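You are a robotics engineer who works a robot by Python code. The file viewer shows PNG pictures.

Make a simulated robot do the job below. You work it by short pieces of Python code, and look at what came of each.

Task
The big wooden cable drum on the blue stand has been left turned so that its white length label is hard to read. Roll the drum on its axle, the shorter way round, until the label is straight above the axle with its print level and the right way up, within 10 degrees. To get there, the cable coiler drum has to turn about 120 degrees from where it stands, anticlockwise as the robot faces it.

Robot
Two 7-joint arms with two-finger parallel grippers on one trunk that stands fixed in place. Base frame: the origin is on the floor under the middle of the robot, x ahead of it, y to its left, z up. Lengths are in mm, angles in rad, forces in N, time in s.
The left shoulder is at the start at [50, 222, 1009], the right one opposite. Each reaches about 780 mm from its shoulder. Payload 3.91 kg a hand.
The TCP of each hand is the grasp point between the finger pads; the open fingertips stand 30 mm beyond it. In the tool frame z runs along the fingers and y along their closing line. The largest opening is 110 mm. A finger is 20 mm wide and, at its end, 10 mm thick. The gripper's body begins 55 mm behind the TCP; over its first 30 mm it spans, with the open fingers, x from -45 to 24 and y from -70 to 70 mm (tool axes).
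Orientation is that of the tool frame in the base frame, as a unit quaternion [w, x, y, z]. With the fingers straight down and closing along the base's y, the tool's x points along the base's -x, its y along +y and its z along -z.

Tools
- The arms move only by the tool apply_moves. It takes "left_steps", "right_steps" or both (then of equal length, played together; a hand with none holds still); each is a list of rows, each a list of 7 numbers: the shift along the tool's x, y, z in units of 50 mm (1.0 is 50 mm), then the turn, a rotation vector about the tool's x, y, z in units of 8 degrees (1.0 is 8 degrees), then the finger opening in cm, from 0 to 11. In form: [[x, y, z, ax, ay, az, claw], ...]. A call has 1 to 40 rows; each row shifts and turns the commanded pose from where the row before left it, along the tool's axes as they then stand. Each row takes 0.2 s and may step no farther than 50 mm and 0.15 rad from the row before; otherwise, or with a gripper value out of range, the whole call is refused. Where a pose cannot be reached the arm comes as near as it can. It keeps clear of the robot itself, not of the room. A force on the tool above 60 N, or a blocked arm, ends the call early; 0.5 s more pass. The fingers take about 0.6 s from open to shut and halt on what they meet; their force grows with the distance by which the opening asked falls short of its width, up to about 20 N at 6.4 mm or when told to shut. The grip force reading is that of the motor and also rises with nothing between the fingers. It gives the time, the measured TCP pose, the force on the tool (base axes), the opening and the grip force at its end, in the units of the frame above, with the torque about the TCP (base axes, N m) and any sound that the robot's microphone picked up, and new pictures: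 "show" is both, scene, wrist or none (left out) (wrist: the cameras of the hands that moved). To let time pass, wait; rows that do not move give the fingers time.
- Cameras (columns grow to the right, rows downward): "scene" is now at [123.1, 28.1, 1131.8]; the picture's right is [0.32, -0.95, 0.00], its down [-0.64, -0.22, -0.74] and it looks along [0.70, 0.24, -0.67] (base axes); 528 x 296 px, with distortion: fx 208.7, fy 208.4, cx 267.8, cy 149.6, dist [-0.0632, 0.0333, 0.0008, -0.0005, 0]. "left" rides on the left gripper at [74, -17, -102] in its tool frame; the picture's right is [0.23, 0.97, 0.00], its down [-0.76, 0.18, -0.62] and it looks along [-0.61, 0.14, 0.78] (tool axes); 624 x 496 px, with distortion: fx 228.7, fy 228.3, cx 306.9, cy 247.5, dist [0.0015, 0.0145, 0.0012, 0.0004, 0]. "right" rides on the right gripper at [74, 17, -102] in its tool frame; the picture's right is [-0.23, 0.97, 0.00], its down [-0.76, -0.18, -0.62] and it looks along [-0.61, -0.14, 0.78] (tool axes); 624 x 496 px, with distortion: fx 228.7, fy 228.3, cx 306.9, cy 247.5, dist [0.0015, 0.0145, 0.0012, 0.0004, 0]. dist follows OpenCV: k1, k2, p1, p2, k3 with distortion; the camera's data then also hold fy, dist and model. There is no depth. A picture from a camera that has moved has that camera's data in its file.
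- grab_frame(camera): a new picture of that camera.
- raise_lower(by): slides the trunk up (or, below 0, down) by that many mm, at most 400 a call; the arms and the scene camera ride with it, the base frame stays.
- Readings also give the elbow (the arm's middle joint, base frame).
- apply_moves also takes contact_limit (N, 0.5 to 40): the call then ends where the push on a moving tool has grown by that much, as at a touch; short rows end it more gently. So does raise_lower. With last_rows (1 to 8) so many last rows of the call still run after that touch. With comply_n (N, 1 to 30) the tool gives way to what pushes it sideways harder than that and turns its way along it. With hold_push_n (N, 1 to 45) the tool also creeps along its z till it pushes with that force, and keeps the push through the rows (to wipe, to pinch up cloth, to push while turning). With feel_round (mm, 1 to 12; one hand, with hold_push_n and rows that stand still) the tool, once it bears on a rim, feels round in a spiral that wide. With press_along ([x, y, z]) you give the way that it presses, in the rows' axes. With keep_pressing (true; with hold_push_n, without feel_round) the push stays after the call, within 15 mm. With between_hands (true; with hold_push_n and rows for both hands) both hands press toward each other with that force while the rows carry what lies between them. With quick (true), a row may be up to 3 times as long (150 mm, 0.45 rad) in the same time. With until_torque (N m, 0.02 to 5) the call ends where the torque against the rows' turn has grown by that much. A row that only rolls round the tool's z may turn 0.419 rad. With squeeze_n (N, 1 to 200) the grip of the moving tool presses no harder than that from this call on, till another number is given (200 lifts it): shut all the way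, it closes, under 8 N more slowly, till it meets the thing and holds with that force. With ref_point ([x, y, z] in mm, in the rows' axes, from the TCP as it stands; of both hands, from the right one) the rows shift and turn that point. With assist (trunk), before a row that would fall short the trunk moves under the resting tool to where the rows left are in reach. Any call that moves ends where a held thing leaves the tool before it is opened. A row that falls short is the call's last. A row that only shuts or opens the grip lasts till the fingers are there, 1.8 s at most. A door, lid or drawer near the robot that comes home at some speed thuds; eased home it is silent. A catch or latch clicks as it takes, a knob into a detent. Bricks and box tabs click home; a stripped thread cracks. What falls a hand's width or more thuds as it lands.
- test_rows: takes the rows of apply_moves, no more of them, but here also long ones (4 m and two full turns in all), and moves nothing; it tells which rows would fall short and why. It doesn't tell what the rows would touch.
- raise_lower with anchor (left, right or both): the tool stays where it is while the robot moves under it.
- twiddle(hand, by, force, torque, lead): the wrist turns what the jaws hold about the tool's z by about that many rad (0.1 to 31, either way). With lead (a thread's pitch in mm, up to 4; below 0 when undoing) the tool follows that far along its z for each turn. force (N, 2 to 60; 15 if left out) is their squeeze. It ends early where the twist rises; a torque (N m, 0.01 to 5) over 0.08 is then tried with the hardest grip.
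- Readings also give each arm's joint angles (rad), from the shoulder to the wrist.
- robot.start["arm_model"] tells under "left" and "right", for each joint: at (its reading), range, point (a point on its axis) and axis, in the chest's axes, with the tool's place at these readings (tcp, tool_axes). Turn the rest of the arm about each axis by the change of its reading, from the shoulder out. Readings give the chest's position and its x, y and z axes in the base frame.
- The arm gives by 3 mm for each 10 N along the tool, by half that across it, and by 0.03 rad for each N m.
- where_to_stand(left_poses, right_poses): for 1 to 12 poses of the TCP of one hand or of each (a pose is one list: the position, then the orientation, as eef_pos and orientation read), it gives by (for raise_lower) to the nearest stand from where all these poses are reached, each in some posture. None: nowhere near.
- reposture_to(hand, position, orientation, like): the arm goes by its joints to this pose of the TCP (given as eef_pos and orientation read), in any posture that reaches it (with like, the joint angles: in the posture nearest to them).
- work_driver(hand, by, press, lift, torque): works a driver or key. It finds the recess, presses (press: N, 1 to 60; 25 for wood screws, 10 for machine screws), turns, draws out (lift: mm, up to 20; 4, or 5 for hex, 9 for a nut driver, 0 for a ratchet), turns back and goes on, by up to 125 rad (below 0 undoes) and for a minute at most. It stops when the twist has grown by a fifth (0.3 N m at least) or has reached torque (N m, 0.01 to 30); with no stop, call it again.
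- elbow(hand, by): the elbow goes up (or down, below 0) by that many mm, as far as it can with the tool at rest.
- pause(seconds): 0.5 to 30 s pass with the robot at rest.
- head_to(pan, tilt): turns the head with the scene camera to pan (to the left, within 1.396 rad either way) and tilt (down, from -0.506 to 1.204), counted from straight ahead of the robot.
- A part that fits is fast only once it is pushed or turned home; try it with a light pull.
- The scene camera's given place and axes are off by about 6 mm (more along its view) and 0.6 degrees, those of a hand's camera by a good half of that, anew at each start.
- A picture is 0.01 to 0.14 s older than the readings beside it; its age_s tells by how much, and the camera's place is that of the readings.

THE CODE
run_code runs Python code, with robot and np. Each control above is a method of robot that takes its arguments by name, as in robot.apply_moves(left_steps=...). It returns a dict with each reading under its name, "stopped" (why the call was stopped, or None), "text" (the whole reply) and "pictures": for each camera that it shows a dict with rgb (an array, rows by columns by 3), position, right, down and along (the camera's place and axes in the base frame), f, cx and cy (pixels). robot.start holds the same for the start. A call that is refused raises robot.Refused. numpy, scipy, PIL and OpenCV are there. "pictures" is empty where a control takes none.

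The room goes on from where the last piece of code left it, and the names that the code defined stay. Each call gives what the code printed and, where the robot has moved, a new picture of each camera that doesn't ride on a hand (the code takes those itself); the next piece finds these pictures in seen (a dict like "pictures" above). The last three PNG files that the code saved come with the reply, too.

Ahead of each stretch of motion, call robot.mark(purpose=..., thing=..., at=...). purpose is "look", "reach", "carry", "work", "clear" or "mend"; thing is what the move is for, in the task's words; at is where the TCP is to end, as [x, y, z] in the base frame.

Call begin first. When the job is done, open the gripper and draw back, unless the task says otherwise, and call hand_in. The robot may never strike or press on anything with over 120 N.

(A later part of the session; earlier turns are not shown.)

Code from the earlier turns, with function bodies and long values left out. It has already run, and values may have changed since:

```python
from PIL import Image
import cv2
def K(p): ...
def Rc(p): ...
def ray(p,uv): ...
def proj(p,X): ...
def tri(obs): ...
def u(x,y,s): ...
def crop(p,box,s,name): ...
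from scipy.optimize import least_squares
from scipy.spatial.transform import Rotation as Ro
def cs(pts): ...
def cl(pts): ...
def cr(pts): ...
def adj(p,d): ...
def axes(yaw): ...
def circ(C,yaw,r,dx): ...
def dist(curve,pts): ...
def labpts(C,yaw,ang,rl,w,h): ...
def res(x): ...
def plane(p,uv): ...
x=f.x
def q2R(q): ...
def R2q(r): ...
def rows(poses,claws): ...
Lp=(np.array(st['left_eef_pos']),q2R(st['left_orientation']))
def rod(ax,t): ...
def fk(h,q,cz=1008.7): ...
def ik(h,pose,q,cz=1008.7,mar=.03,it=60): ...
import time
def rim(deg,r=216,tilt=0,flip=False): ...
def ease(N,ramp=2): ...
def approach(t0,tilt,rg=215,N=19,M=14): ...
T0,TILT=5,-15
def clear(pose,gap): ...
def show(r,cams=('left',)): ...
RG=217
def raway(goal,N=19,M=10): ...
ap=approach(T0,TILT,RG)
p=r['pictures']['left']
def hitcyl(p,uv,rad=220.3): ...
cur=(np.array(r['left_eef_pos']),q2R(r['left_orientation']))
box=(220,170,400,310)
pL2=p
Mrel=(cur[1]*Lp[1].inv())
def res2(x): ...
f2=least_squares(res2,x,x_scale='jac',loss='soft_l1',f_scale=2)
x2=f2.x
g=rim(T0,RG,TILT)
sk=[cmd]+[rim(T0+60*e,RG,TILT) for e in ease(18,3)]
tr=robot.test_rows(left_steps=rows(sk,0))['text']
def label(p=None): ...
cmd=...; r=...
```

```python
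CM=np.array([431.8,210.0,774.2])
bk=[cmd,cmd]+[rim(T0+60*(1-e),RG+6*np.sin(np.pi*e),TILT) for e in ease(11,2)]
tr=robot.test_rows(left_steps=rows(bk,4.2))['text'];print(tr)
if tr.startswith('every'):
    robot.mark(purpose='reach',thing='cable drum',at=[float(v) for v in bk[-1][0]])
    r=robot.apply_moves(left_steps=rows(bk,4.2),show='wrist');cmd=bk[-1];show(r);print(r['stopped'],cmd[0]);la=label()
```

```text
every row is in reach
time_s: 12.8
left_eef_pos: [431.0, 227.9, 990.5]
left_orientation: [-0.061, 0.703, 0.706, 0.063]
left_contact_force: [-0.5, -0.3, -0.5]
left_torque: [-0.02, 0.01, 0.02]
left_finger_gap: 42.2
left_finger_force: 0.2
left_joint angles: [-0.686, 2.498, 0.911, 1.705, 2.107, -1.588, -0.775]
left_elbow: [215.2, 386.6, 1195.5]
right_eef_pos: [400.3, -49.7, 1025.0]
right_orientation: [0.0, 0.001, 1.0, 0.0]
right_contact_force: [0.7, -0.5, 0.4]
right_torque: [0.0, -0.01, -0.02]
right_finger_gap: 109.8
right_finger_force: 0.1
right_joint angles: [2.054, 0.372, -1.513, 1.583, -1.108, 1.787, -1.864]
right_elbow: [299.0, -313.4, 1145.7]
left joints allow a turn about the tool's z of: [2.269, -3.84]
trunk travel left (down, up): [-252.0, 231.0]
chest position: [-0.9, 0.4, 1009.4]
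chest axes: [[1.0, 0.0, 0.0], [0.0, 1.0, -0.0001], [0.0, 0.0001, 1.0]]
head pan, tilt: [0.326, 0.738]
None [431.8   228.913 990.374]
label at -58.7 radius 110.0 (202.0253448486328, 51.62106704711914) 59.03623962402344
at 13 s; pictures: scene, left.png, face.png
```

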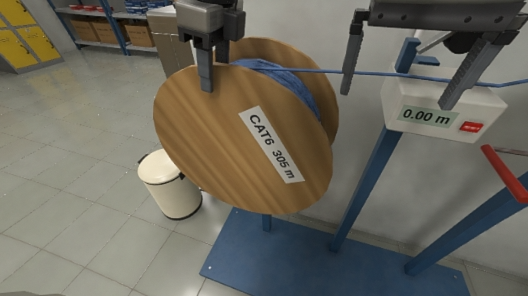

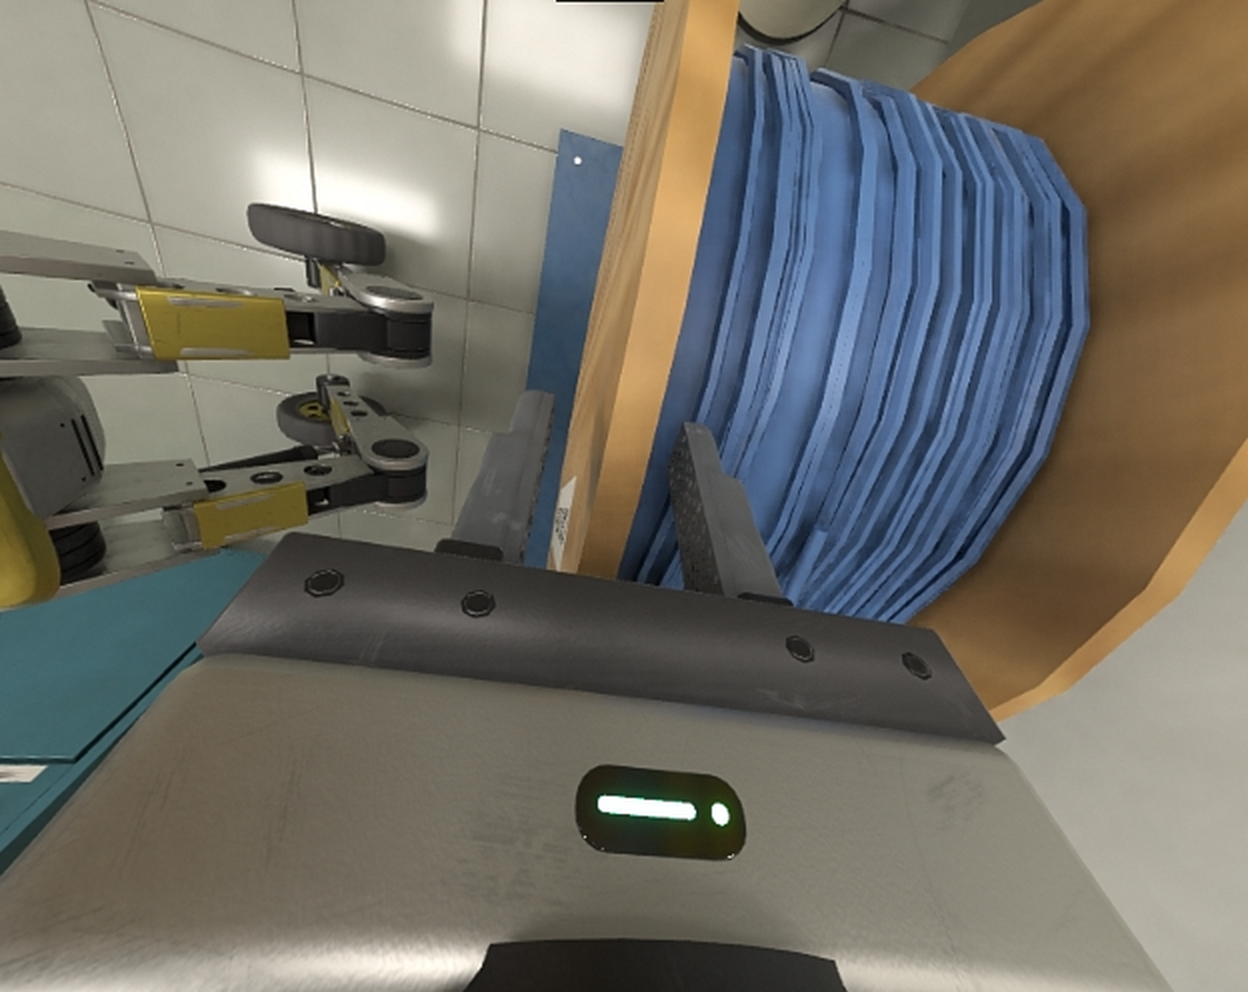

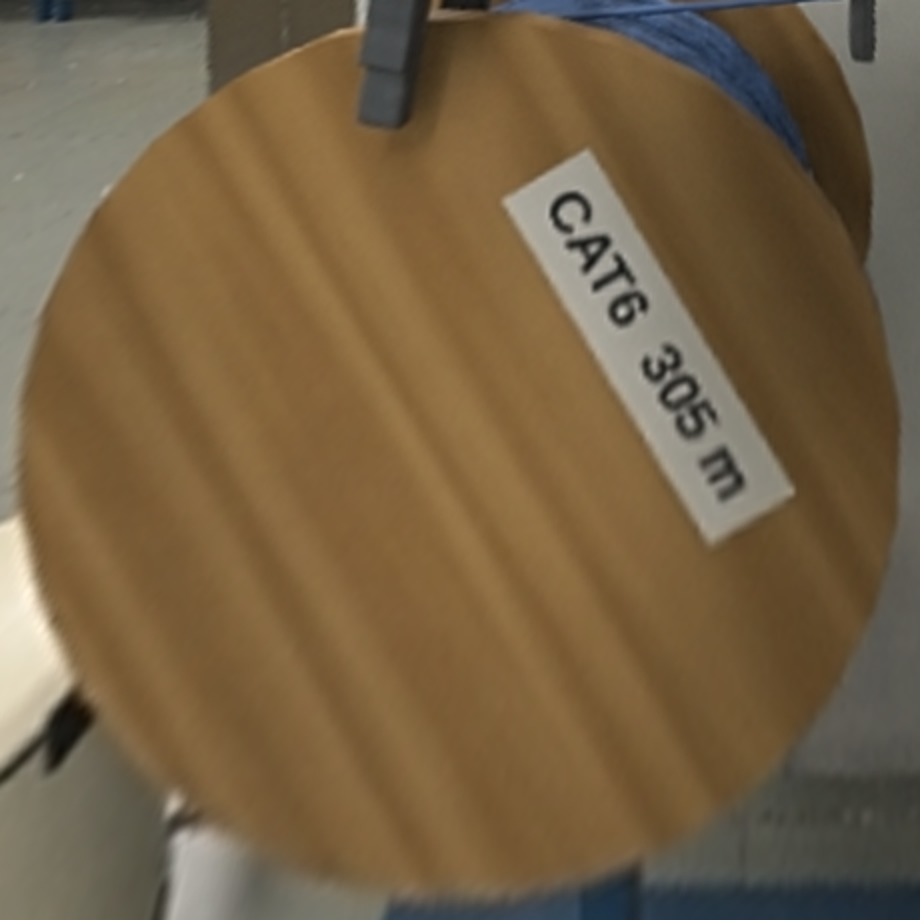

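```python
r=robot.apply_moves(left_steps=[[0,0,0,0,0,0,0]]);print(r['left_finger_gap'],r['left_finger_force'],r['left_contact_force'])
AX=np.array([431.8,209.8,777.0])
def turn(pose,deg):
    M=Ro.from_rotvec([-np.radians(deg),0,0]);return AX+M.apply(pose[0]-AX),M*pose[1]
sk=[cmd]+[turn(cmd,58.3*e) for e in ease(18,3)]
tr=robot.test_rows(left_steps=rows(sk,0))['text'];print(tr)
if tr.startswith('every') and 9<r['left_finger_gap']<14:
    robot.mark(purpose='work',thing='cable drum',at=[float(v) for v in sk[-1][0]])
    r=robot.apply_moves(left_steps=rows(sk,0),show='wrist');cmd=sk[-1];show(r);print(r['stopped'],cmd[0]);la=label()
```

```text
11.7 20.1 [1.1, 0.4, -0.5]
every row is in reach
time_s: 17.3
left_eef_pos: [431.1, 399.5, 871.8]
left_orientation: [0.295, 0.643, 0.643, -0.294]
left_contact_force: [3.3, -4.5, 0.1]
left_torque: [-0.46, 0.18, 0.05]
left_finger_gap: 11.8
left_finger_force: 20.0
left_joint angles: [-1.033, 1.901, 0.763, 1.251, 2.688, -1.492, -1.798]
left_elbow: [147.4, 499.1, 1055.0]
right_eef_pos: [399.6, -48.9, 1023.4]
right_orientation: [0.0, 0.001, 1.0, 0.0]
right_contact_force: [0.1, 0.0, -0.4]
right_torque: [0.01, 0.0, 0.0]
right_finger_gap: 109.8
right_finger_force: 0.1
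right_joint angles: [2.054, 0.372, -1.513, 1.585, -1.108, 1.785, -1.864]
right_elbow: [301.9, -312.9, 1142.6]
left joints allow a turn about the tool's z of: [1.222, -4.887]
trunk travel left (down, up): [-252.0, 231.0]
chest position: [-0.6, 0.3, 1009.5]
chest axes: [[1.0, 0.0, -0.0004], [0.0, 1.0, 0.0001], [0.0004, -0.0001, 1.0]]
head pan, tilt: [0.326, 0.738]
None [431.8   401.384 872.861]
label at 1.0 radius 110.6 (51.76000213623047, 202.31707763671875) 89.55926513671875
at 17 s; pictures: scene, left.png, face.png
```

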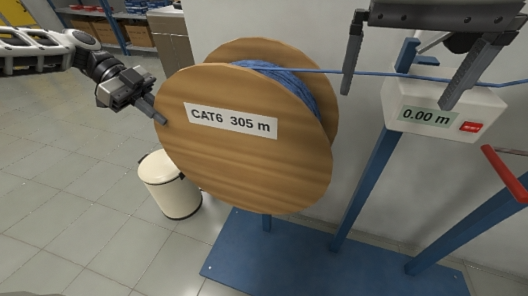

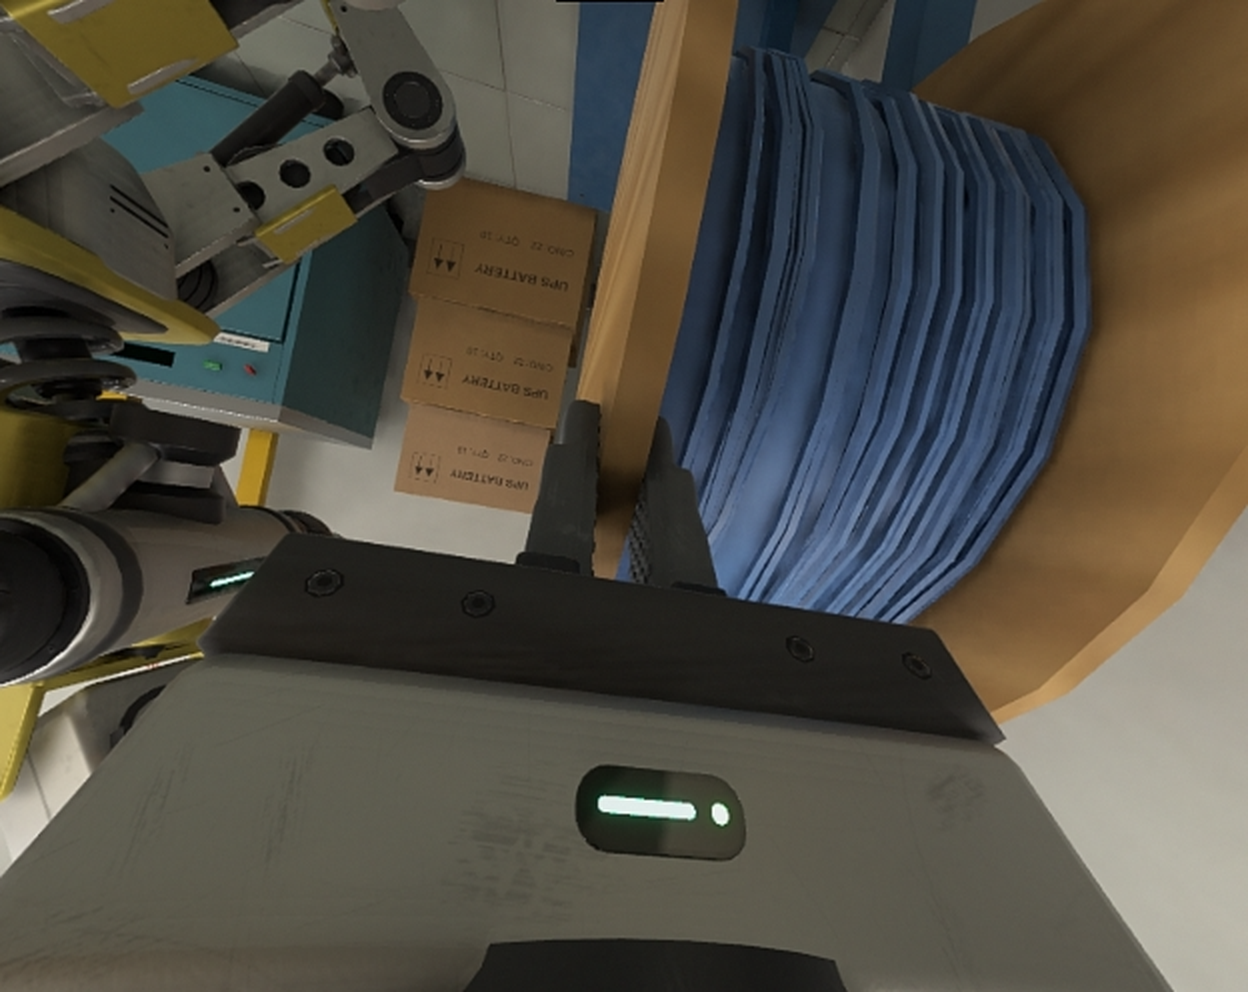

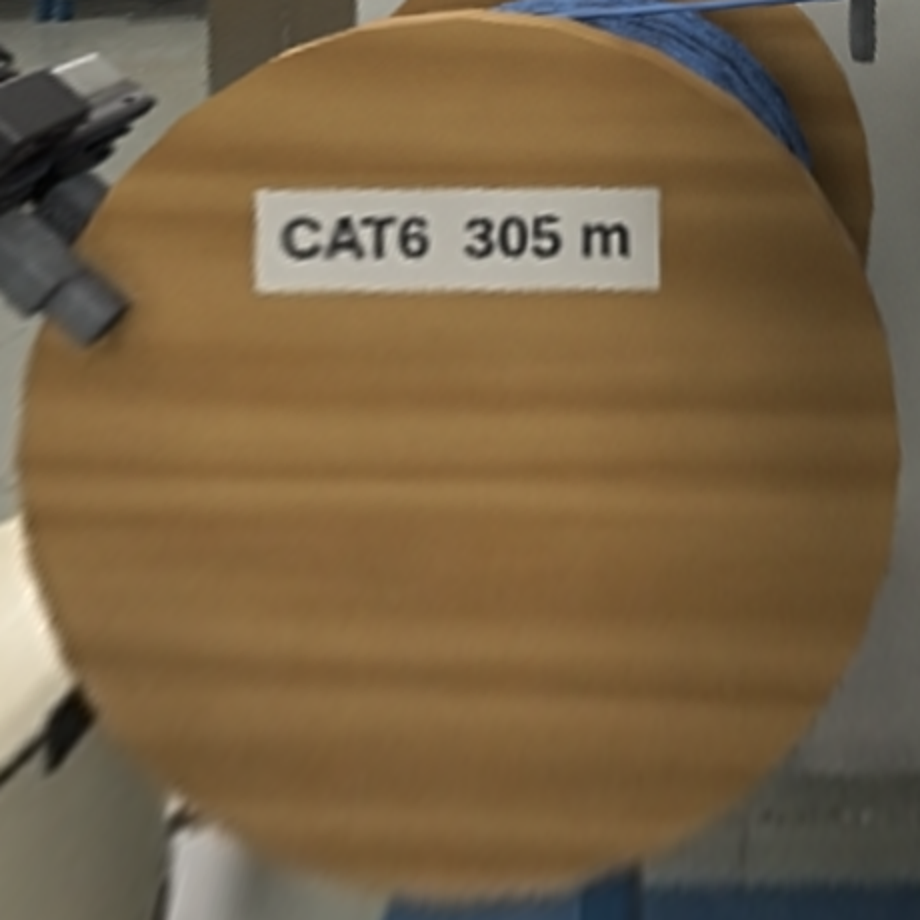

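```python
out=cmd[1].apply([0,0,-1]);p0=cmd[0];c1=p0+out*50;c2=p0+out*80+[-5,0,10];p3=p0+out*90+[-70,0,35]
wd=[cmd,cmd]+[((1-e)**3*p0+3*e*(1-e)**2*c1+3*e*e*(1-e)*c2+e**3*p3,cmd[1]) for e in ease(8,2)]
cw=np.r_[6,np.linspace(7,11,5),11,11,11]
cl_=[clear(p_,c*10) for p_,c in zip(wd[1:],cw)];print(cl_)
tr=robot.test_rows(left_steps=rows(wd,cw))['text'];print(tr)
if tr.startswith('every') and min(c[0] for c in cl_)>12:
    robot.mark(purpose='clear',thing='cable drum',at=[float(v) for v in p3])
    r=robot.apply_moves(left_steps=rows(wd,cw));cmd=wd[-1];show(r,('left','scene'));la=label()
    time.sleep(1.5);la=label()
```

```text
[(24, 7), (29, 15), (33, 30), (36, 51), (42, 70), (50, 87), (58, 102), (67, 111), (71, 115)]
every row is in reach
time_s: 20.3
left_eef_pos: [361.5, 468.1, 966.4]
left_orientation: [0.29, 0.645, 0.645, -0.289]
left_contact_force: [-0.5, -0.2, -0.9]
left_torque: [-0.01, 0.0, -0.03]
left_finger_gap: 110.1
left_finger_force: 0.0
left_joint angles: [-0.658, 1.7, 0.805, 1.213, 2.477, -1.88, -1.621]
left_elbow: [92.1, 513.3, 1043.2]
right_eef_pos: [399.3, -48.8, 1023.7]
right_orientation: [0.0, 0.001, 1.0, 0.0]
right_contact_force: [0.2, 0.1, -0.4]
right_torque: [0.01, -0.02, -0.01]
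right_finger_gap: 109.8
right_finger_force: 0.0
right_joint angles: [2.054, 0.372, -1.513, 1.583, -1.108, 1.787, -1.864]
right_elbow: [301.9, -312.9, 1142.6]
left joints allow a turn about the tool's z of: [1.396, -4.887]
trunk travel left (down, up): [-252.0, 230.0]
chest position: [-0.9, 0.4, 1009.5]
chest axes: [[1.0, 0.0, 0.0], [0.0, 1.0, 0.0], [0.0, 0.0, 1.0]]
head pan, tilt: [0.326, 0.738]
label at 1.0 radius 111.1 (51.794429779052734, 202.3903045654297) 89.49296569824219
label at 1.0 radius 111.0 (52.00749969482422, 202.42825317382812) 89.41537475585938
at 20 s; pictures: scene, left.png, scene.png, face.png
```

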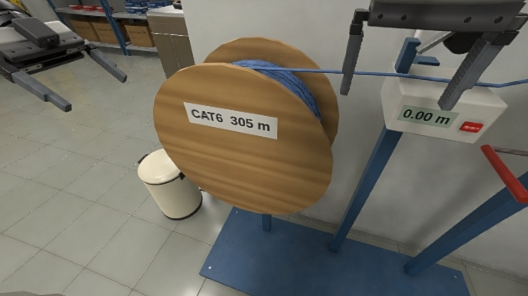

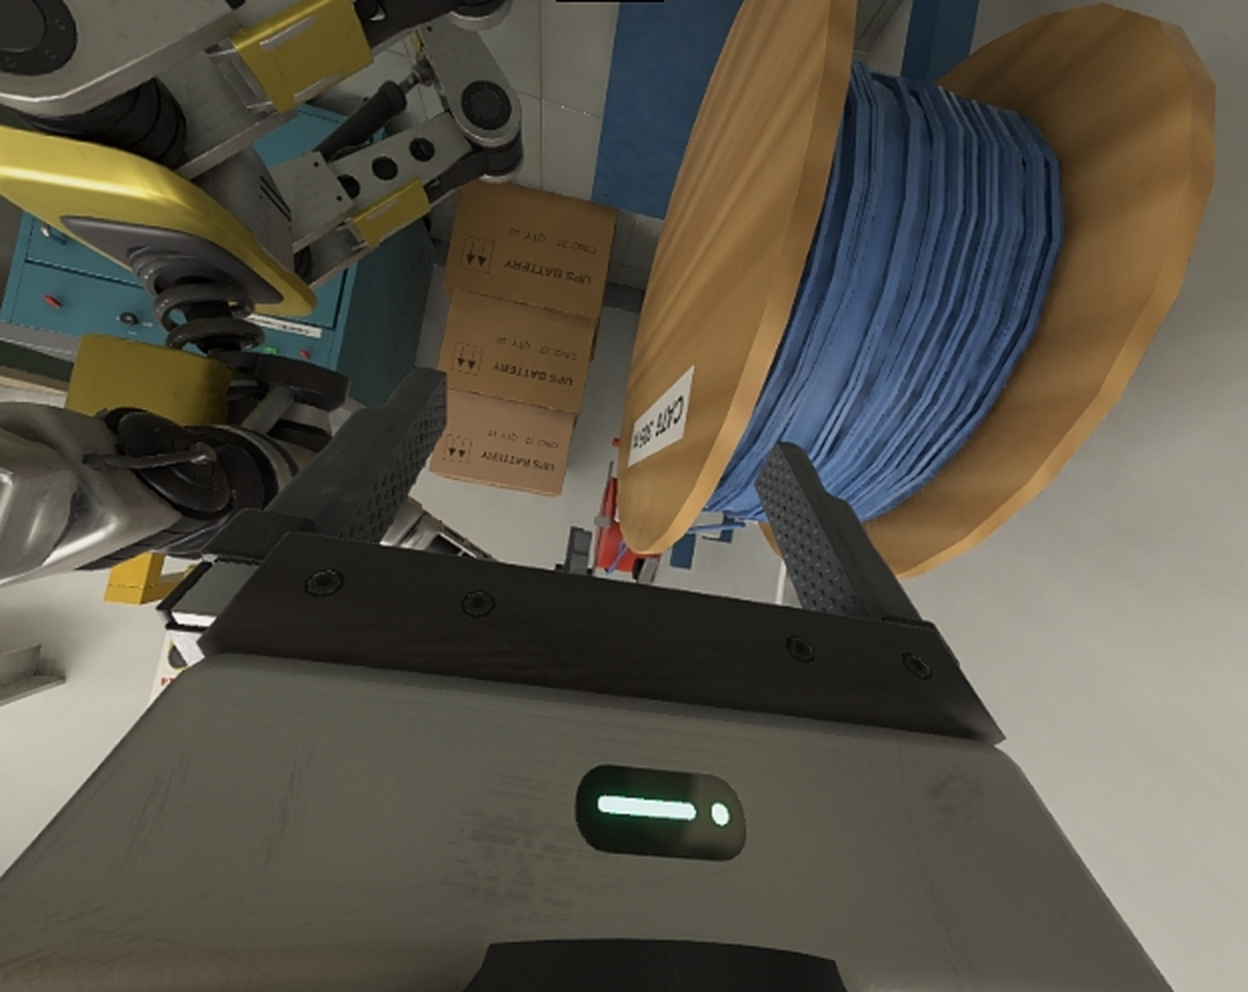

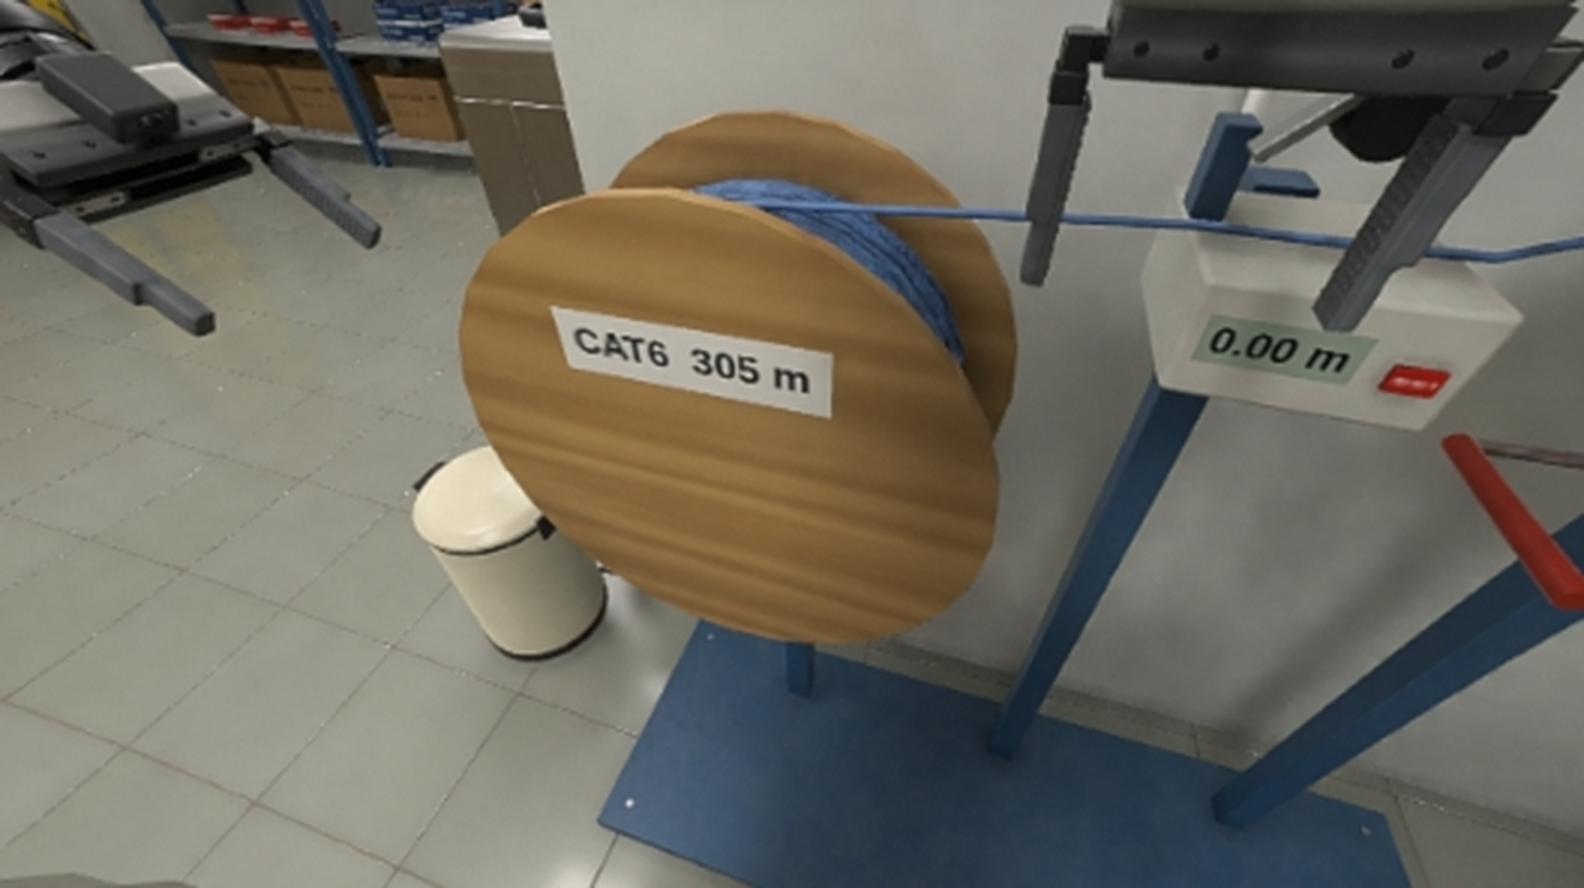

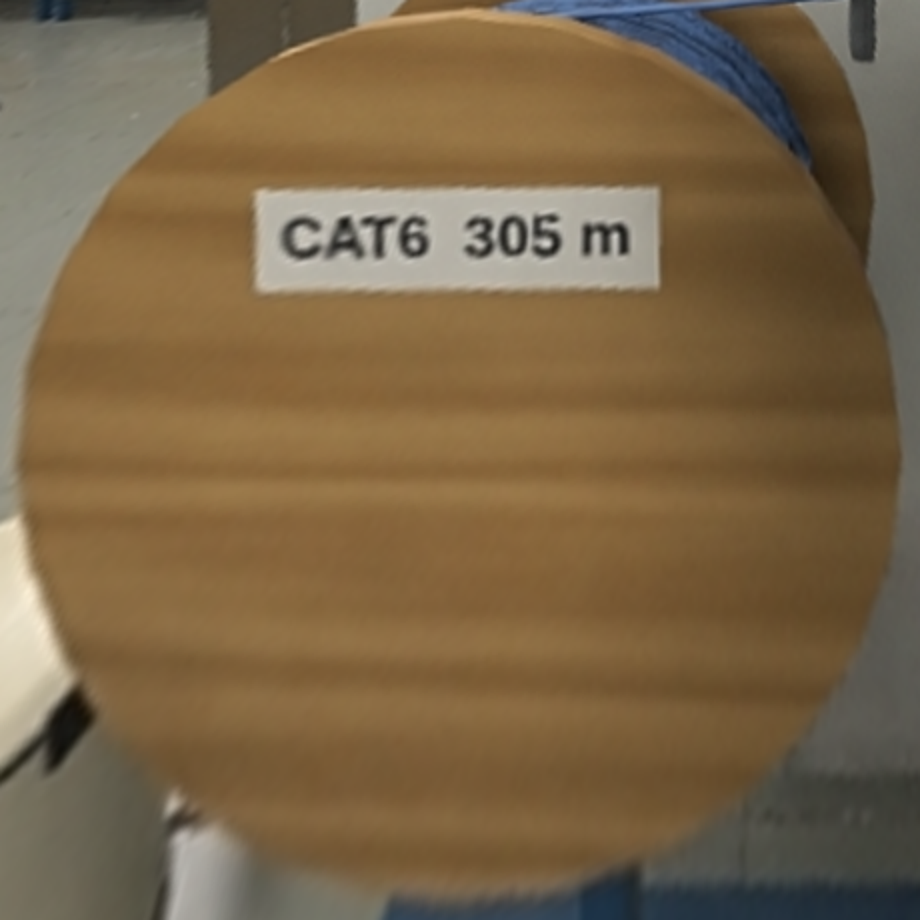

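Request:
hand_in()

```text
Handed in.
```

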